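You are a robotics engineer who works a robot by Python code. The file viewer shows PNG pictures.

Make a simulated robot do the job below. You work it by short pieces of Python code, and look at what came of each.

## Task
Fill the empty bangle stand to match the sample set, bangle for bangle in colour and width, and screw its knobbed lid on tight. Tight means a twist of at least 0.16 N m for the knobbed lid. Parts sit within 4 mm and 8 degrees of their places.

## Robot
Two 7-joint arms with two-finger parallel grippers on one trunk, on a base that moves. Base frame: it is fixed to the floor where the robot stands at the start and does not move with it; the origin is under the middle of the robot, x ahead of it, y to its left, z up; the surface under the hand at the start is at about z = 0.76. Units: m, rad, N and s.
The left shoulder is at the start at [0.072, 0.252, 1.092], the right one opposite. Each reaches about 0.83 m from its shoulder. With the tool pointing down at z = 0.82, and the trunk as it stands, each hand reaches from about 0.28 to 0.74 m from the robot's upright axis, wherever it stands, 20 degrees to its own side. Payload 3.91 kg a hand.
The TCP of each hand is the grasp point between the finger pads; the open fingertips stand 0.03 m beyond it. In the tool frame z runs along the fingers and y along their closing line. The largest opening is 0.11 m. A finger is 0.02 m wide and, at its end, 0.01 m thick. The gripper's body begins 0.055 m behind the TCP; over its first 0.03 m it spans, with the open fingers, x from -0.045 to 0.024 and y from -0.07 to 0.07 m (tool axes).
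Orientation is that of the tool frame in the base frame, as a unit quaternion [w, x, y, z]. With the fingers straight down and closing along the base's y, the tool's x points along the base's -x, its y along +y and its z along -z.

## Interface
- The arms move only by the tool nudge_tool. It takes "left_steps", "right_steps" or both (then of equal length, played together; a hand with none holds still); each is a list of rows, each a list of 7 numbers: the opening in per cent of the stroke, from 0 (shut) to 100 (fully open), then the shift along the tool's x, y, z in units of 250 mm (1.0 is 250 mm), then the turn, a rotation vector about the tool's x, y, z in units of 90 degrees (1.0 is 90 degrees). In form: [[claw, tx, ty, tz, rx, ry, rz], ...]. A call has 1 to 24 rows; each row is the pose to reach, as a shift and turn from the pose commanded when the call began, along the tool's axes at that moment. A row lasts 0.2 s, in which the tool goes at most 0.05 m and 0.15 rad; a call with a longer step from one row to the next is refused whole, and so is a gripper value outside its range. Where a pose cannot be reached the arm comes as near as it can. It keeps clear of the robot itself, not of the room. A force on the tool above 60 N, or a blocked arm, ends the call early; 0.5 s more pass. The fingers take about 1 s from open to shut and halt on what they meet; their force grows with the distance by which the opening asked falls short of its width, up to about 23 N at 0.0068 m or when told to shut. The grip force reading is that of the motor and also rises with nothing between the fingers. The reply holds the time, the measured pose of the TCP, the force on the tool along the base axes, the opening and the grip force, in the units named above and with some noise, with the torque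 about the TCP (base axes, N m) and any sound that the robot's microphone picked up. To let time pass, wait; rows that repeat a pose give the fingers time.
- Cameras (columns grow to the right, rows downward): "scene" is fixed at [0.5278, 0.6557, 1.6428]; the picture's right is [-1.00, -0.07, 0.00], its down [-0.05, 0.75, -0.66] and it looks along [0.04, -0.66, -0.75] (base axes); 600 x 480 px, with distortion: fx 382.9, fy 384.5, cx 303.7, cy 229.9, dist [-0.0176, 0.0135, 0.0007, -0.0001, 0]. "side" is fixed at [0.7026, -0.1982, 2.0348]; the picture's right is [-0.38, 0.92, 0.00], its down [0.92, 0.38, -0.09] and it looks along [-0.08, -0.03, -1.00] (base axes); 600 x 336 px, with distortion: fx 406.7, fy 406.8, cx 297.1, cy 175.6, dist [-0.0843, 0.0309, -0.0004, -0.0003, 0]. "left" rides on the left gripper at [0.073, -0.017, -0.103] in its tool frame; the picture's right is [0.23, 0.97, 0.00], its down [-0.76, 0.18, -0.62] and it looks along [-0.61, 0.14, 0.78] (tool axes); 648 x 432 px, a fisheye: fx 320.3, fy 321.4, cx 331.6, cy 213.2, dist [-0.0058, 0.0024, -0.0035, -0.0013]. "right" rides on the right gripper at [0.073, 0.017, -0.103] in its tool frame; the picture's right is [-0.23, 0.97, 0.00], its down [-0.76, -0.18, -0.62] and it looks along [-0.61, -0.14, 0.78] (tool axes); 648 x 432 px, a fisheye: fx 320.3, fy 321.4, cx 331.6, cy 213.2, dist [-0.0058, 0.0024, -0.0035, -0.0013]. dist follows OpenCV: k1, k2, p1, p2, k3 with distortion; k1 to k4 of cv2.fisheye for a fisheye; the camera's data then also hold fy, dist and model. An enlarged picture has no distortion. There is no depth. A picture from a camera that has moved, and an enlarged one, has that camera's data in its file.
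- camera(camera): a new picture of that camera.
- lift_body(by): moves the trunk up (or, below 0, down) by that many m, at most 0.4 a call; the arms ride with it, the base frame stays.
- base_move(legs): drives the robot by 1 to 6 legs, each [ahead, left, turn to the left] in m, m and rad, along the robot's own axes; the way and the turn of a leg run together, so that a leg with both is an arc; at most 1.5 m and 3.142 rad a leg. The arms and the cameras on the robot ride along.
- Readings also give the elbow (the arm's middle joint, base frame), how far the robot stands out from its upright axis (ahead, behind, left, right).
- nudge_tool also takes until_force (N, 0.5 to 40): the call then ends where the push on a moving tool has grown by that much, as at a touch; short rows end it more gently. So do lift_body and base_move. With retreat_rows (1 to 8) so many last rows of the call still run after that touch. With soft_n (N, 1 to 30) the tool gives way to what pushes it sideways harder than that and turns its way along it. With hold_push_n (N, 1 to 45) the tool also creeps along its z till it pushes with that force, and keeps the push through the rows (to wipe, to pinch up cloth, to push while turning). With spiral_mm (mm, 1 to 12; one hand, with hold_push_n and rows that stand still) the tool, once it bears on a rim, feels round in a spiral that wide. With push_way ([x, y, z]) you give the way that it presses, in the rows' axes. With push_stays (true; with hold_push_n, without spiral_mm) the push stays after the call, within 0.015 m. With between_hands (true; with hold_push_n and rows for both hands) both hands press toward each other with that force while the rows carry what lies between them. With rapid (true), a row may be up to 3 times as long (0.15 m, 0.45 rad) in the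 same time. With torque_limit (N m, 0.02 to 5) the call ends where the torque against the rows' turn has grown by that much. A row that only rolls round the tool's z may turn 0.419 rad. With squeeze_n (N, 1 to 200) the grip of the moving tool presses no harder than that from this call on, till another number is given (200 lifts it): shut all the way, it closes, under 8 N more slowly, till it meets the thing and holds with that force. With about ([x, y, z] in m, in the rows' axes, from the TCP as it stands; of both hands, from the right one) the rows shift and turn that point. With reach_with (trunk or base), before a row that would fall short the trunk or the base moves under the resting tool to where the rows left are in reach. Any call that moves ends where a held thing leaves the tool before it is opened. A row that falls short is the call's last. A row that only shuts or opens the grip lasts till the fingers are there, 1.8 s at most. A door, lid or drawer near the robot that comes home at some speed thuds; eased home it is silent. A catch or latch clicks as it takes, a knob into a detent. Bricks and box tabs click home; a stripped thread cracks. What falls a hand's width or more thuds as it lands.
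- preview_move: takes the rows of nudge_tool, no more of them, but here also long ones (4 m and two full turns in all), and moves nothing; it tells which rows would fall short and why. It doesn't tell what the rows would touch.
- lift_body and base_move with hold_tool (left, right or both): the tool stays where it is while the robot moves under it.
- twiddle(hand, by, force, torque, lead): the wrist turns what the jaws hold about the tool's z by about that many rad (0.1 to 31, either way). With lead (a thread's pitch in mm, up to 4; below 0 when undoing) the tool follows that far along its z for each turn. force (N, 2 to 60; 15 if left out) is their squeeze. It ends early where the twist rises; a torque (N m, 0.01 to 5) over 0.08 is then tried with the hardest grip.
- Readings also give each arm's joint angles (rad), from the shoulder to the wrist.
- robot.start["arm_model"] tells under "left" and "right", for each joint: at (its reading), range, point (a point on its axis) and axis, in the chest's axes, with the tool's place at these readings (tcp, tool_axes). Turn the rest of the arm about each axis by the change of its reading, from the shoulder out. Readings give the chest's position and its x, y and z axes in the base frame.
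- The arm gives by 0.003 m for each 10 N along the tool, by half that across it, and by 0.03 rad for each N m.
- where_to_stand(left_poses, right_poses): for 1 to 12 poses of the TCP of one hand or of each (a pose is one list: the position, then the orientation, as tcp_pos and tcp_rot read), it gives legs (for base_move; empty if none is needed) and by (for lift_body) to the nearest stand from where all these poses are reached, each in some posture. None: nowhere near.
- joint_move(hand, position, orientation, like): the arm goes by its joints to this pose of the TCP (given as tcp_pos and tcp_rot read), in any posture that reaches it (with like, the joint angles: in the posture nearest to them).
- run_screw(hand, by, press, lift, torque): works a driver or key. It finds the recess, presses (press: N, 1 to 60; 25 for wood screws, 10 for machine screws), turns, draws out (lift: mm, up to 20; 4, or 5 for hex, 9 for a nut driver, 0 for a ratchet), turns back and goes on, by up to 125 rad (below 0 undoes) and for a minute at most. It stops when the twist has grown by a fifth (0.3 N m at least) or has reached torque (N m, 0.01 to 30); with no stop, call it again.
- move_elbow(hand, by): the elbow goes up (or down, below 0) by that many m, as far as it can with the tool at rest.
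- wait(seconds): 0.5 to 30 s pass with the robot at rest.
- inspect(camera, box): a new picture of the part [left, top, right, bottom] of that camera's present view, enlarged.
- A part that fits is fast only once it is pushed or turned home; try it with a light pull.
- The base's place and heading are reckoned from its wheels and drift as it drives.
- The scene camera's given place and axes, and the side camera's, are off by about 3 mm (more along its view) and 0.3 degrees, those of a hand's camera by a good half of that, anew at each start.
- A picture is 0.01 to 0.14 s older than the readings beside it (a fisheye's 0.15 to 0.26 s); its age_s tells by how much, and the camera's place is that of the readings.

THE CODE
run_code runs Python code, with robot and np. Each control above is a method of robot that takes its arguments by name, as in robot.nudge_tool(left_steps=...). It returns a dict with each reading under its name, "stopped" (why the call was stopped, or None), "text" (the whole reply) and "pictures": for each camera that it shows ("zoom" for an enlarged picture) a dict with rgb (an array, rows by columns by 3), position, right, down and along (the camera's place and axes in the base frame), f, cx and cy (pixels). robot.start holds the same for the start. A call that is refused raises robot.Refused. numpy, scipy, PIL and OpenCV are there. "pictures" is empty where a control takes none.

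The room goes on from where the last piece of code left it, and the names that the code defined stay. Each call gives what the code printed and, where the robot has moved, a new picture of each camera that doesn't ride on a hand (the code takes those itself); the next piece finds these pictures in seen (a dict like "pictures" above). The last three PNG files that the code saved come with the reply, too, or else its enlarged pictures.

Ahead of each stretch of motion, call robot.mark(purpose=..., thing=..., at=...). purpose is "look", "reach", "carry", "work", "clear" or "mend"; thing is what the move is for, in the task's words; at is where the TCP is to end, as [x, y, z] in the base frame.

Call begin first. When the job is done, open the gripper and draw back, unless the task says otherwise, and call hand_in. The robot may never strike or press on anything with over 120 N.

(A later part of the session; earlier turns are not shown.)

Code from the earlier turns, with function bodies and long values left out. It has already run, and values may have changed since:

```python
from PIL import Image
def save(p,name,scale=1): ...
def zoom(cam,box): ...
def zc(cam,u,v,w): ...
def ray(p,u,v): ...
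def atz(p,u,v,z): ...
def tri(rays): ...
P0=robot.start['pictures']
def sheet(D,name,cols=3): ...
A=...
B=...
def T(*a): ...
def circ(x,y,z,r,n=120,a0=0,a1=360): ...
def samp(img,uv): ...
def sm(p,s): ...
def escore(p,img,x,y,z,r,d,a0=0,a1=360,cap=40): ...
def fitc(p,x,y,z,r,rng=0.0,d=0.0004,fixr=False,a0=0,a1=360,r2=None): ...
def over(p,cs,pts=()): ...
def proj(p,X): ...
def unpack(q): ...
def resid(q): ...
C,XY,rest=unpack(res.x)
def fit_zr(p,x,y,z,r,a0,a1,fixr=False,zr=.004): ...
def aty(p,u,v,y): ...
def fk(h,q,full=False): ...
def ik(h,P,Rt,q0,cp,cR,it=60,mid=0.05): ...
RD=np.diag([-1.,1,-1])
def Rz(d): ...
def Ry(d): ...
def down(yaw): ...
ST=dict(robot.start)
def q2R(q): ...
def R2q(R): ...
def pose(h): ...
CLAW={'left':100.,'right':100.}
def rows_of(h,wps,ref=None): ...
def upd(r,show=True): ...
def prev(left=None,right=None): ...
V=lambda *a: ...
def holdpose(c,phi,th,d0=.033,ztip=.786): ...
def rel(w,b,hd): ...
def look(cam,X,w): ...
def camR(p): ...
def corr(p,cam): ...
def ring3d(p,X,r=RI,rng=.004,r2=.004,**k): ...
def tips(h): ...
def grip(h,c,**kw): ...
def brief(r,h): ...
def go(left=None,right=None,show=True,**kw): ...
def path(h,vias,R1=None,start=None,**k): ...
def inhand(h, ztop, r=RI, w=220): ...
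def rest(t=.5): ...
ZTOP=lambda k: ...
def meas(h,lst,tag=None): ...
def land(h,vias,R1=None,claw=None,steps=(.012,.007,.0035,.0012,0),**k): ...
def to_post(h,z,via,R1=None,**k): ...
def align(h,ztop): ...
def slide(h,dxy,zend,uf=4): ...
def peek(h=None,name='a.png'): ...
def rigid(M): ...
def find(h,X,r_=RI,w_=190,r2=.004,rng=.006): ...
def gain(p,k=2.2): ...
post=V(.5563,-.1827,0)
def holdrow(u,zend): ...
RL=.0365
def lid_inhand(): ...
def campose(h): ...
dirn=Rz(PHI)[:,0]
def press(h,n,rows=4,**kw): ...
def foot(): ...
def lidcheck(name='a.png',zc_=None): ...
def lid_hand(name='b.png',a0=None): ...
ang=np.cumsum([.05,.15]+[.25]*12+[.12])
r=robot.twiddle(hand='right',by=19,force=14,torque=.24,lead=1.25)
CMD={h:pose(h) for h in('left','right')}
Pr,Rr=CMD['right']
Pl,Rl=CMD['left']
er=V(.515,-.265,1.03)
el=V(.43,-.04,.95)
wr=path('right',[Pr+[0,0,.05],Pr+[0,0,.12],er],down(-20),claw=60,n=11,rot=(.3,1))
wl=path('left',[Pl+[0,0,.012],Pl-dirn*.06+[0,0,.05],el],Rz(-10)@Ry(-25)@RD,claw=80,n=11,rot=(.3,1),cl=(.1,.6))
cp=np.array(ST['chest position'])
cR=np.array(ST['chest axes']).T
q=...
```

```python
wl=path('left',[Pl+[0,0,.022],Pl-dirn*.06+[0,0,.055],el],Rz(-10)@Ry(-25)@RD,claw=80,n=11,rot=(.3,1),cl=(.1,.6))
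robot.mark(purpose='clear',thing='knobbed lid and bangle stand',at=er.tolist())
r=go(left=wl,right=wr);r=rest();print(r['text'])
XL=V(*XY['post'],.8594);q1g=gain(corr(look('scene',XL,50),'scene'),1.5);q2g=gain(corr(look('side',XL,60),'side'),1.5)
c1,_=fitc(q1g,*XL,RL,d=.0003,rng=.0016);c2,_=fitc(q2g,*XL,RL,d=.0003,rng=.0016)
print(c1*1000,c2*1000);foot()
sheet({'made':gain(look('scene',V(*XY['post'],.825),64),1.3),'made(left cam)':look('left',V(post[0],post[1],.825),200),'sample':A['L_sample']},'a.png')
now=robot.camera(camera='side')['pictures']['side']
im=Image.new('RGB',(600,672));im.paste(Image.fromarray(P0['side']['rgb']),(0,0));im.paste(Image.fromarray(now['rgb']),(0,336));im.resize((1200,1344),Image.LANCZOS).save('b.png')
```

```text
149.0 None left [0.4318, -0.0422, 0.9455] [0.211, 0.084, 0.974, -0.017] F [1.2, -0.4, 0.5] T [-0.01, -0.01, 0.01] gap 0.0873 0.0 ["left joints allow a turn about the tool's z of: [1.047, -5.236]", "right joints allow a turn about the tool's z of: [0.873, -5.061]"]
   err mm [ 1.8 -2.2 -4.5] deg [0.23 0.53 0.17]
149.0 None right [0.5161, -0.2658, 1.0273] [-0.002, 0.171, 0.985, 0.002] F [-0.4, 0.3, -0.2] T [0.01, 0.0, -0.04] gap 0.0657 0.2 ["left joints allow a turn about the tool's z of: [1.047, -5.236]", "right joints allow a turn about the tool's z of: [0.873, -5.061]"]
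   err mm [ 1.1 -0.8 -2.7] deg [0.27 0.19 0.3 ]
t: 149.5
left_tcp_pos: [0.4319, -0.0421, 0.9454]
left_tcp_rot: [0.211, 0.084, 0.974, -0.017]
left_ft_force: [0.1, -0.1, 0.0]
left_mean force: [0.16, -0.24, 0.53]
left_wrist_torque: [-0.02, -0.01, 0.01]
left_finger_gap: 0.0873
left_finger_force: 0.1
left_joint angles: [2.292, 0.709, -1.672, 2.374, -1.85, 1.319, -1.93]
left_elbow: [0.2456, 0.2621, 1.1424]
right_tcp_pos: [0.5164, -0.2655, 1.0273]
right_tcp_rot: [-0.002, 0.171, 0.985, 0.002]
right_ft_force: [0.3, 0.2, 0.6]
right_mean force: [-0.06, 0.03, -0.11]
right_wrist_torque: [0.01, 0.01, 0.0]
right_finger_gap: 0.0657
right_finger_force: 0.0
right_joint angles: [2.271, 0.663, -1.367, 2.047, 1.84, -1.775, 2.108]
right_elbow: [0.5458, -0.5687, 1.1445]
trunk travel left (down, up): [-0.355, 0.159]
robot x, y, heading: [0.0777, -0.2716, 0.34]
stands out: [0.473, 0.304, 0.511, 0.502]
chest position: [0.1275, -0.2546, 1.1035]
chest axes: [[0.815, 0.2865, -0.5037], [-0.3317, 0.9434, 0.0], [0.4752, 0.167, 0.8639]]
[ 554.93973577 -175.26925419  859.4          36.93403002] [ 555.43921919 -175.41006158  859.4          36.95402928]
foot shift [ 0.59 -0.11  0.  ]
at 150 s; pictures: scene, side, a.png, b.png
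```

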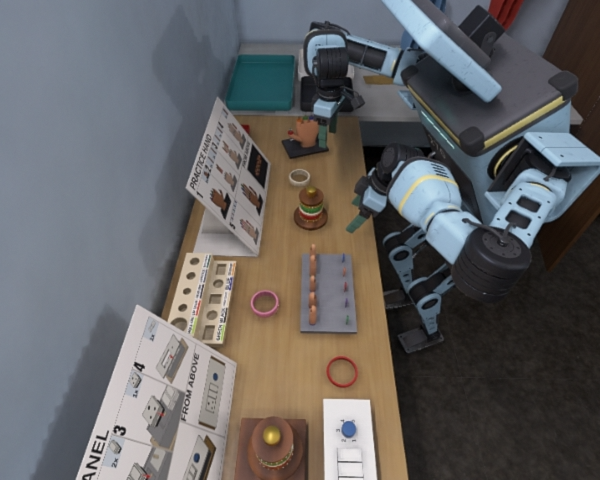

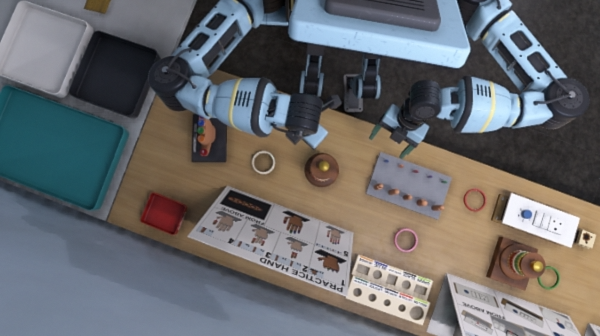

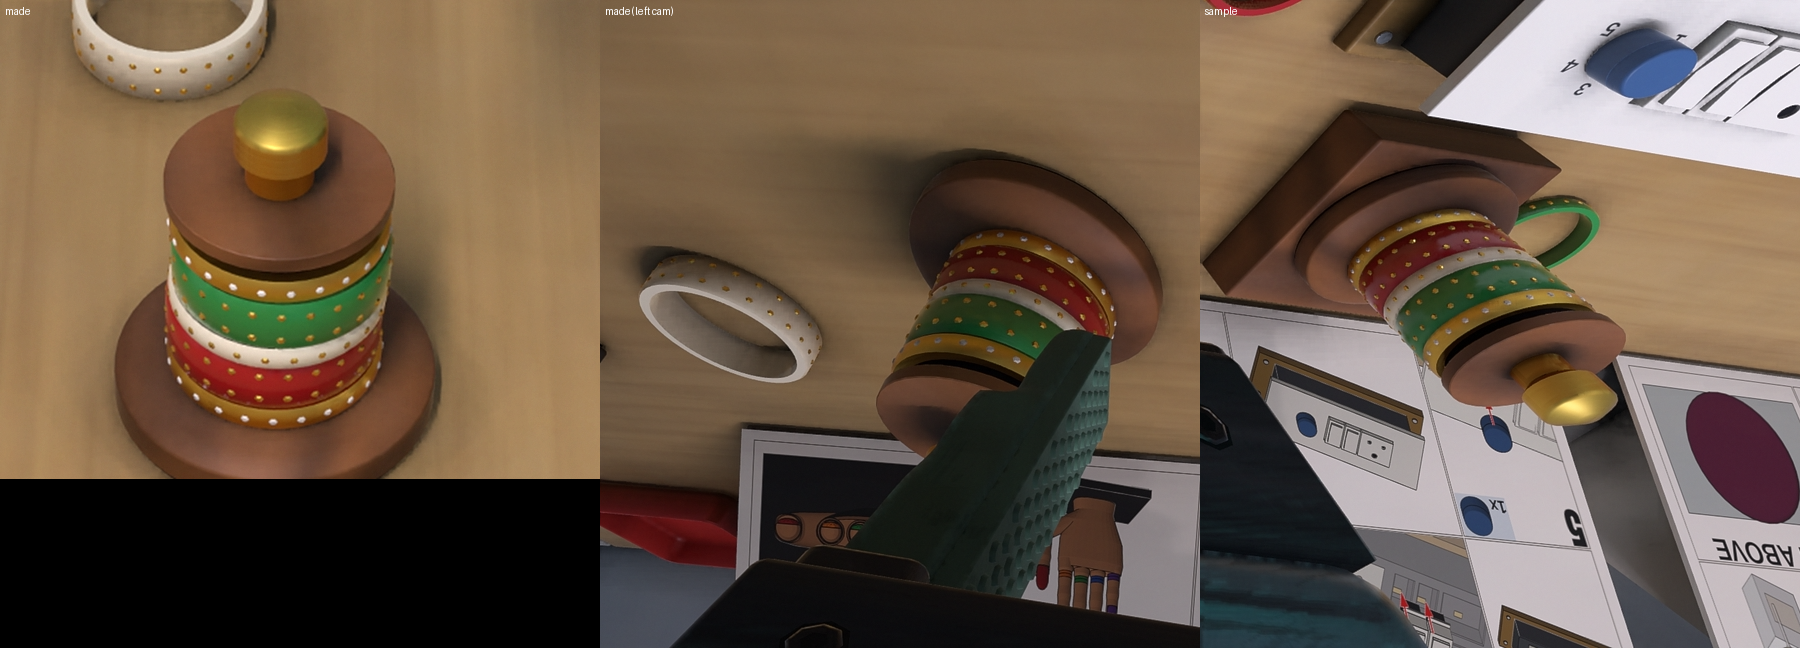

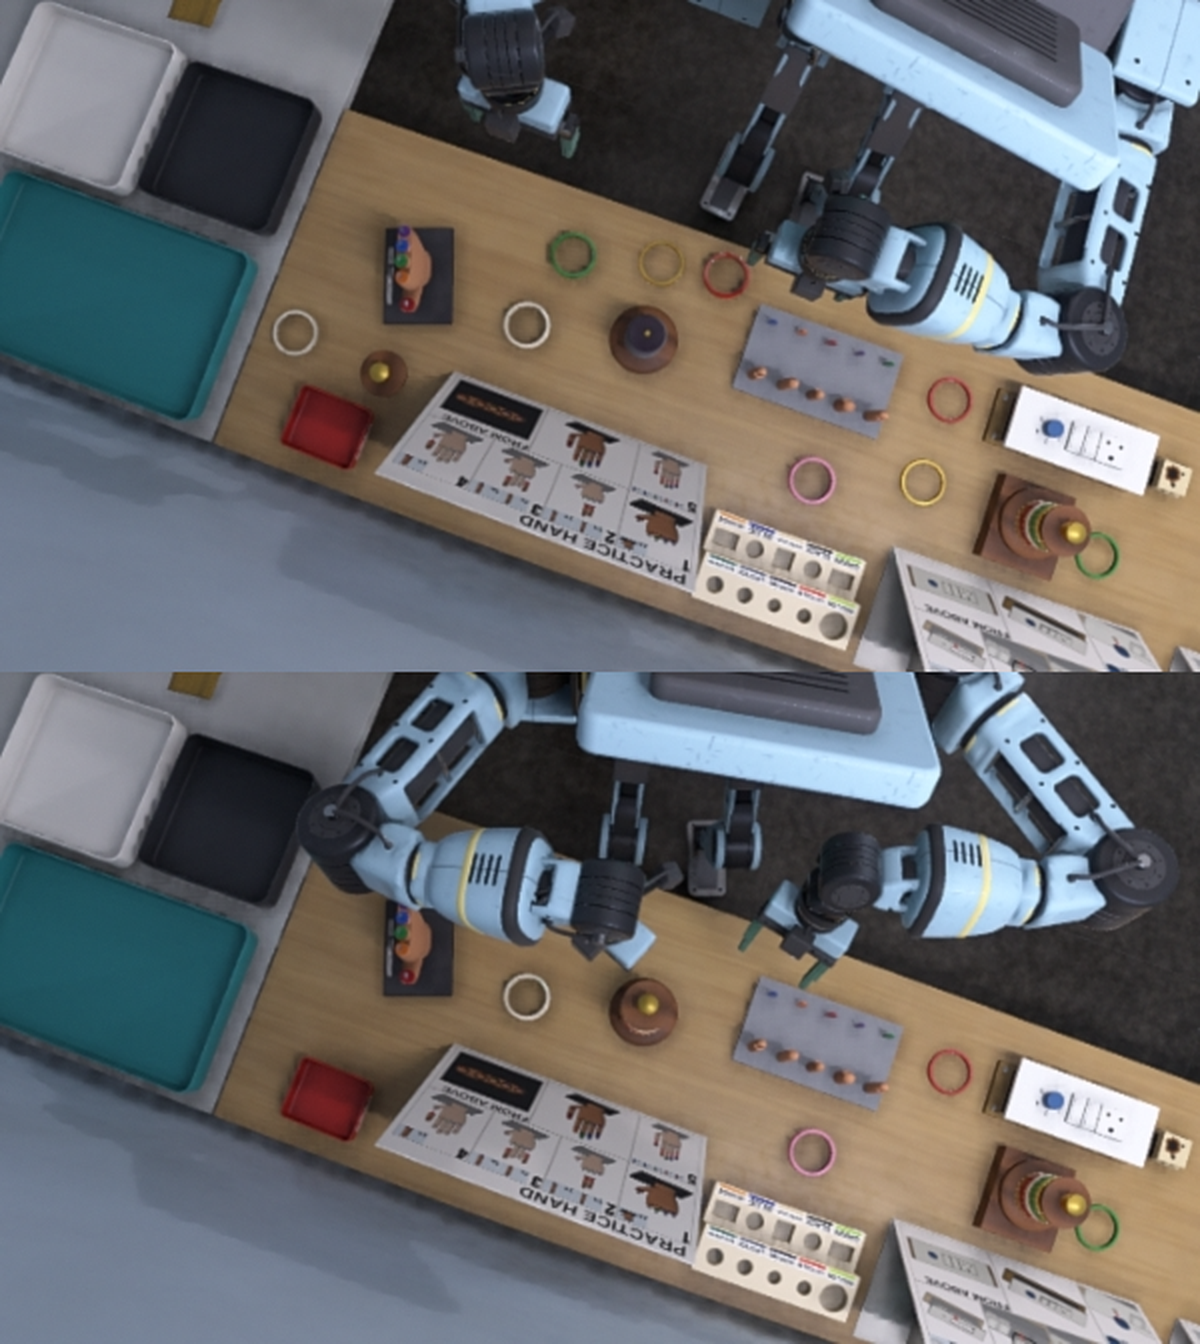

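Request:
hand_in()

```text
Handed in.
```

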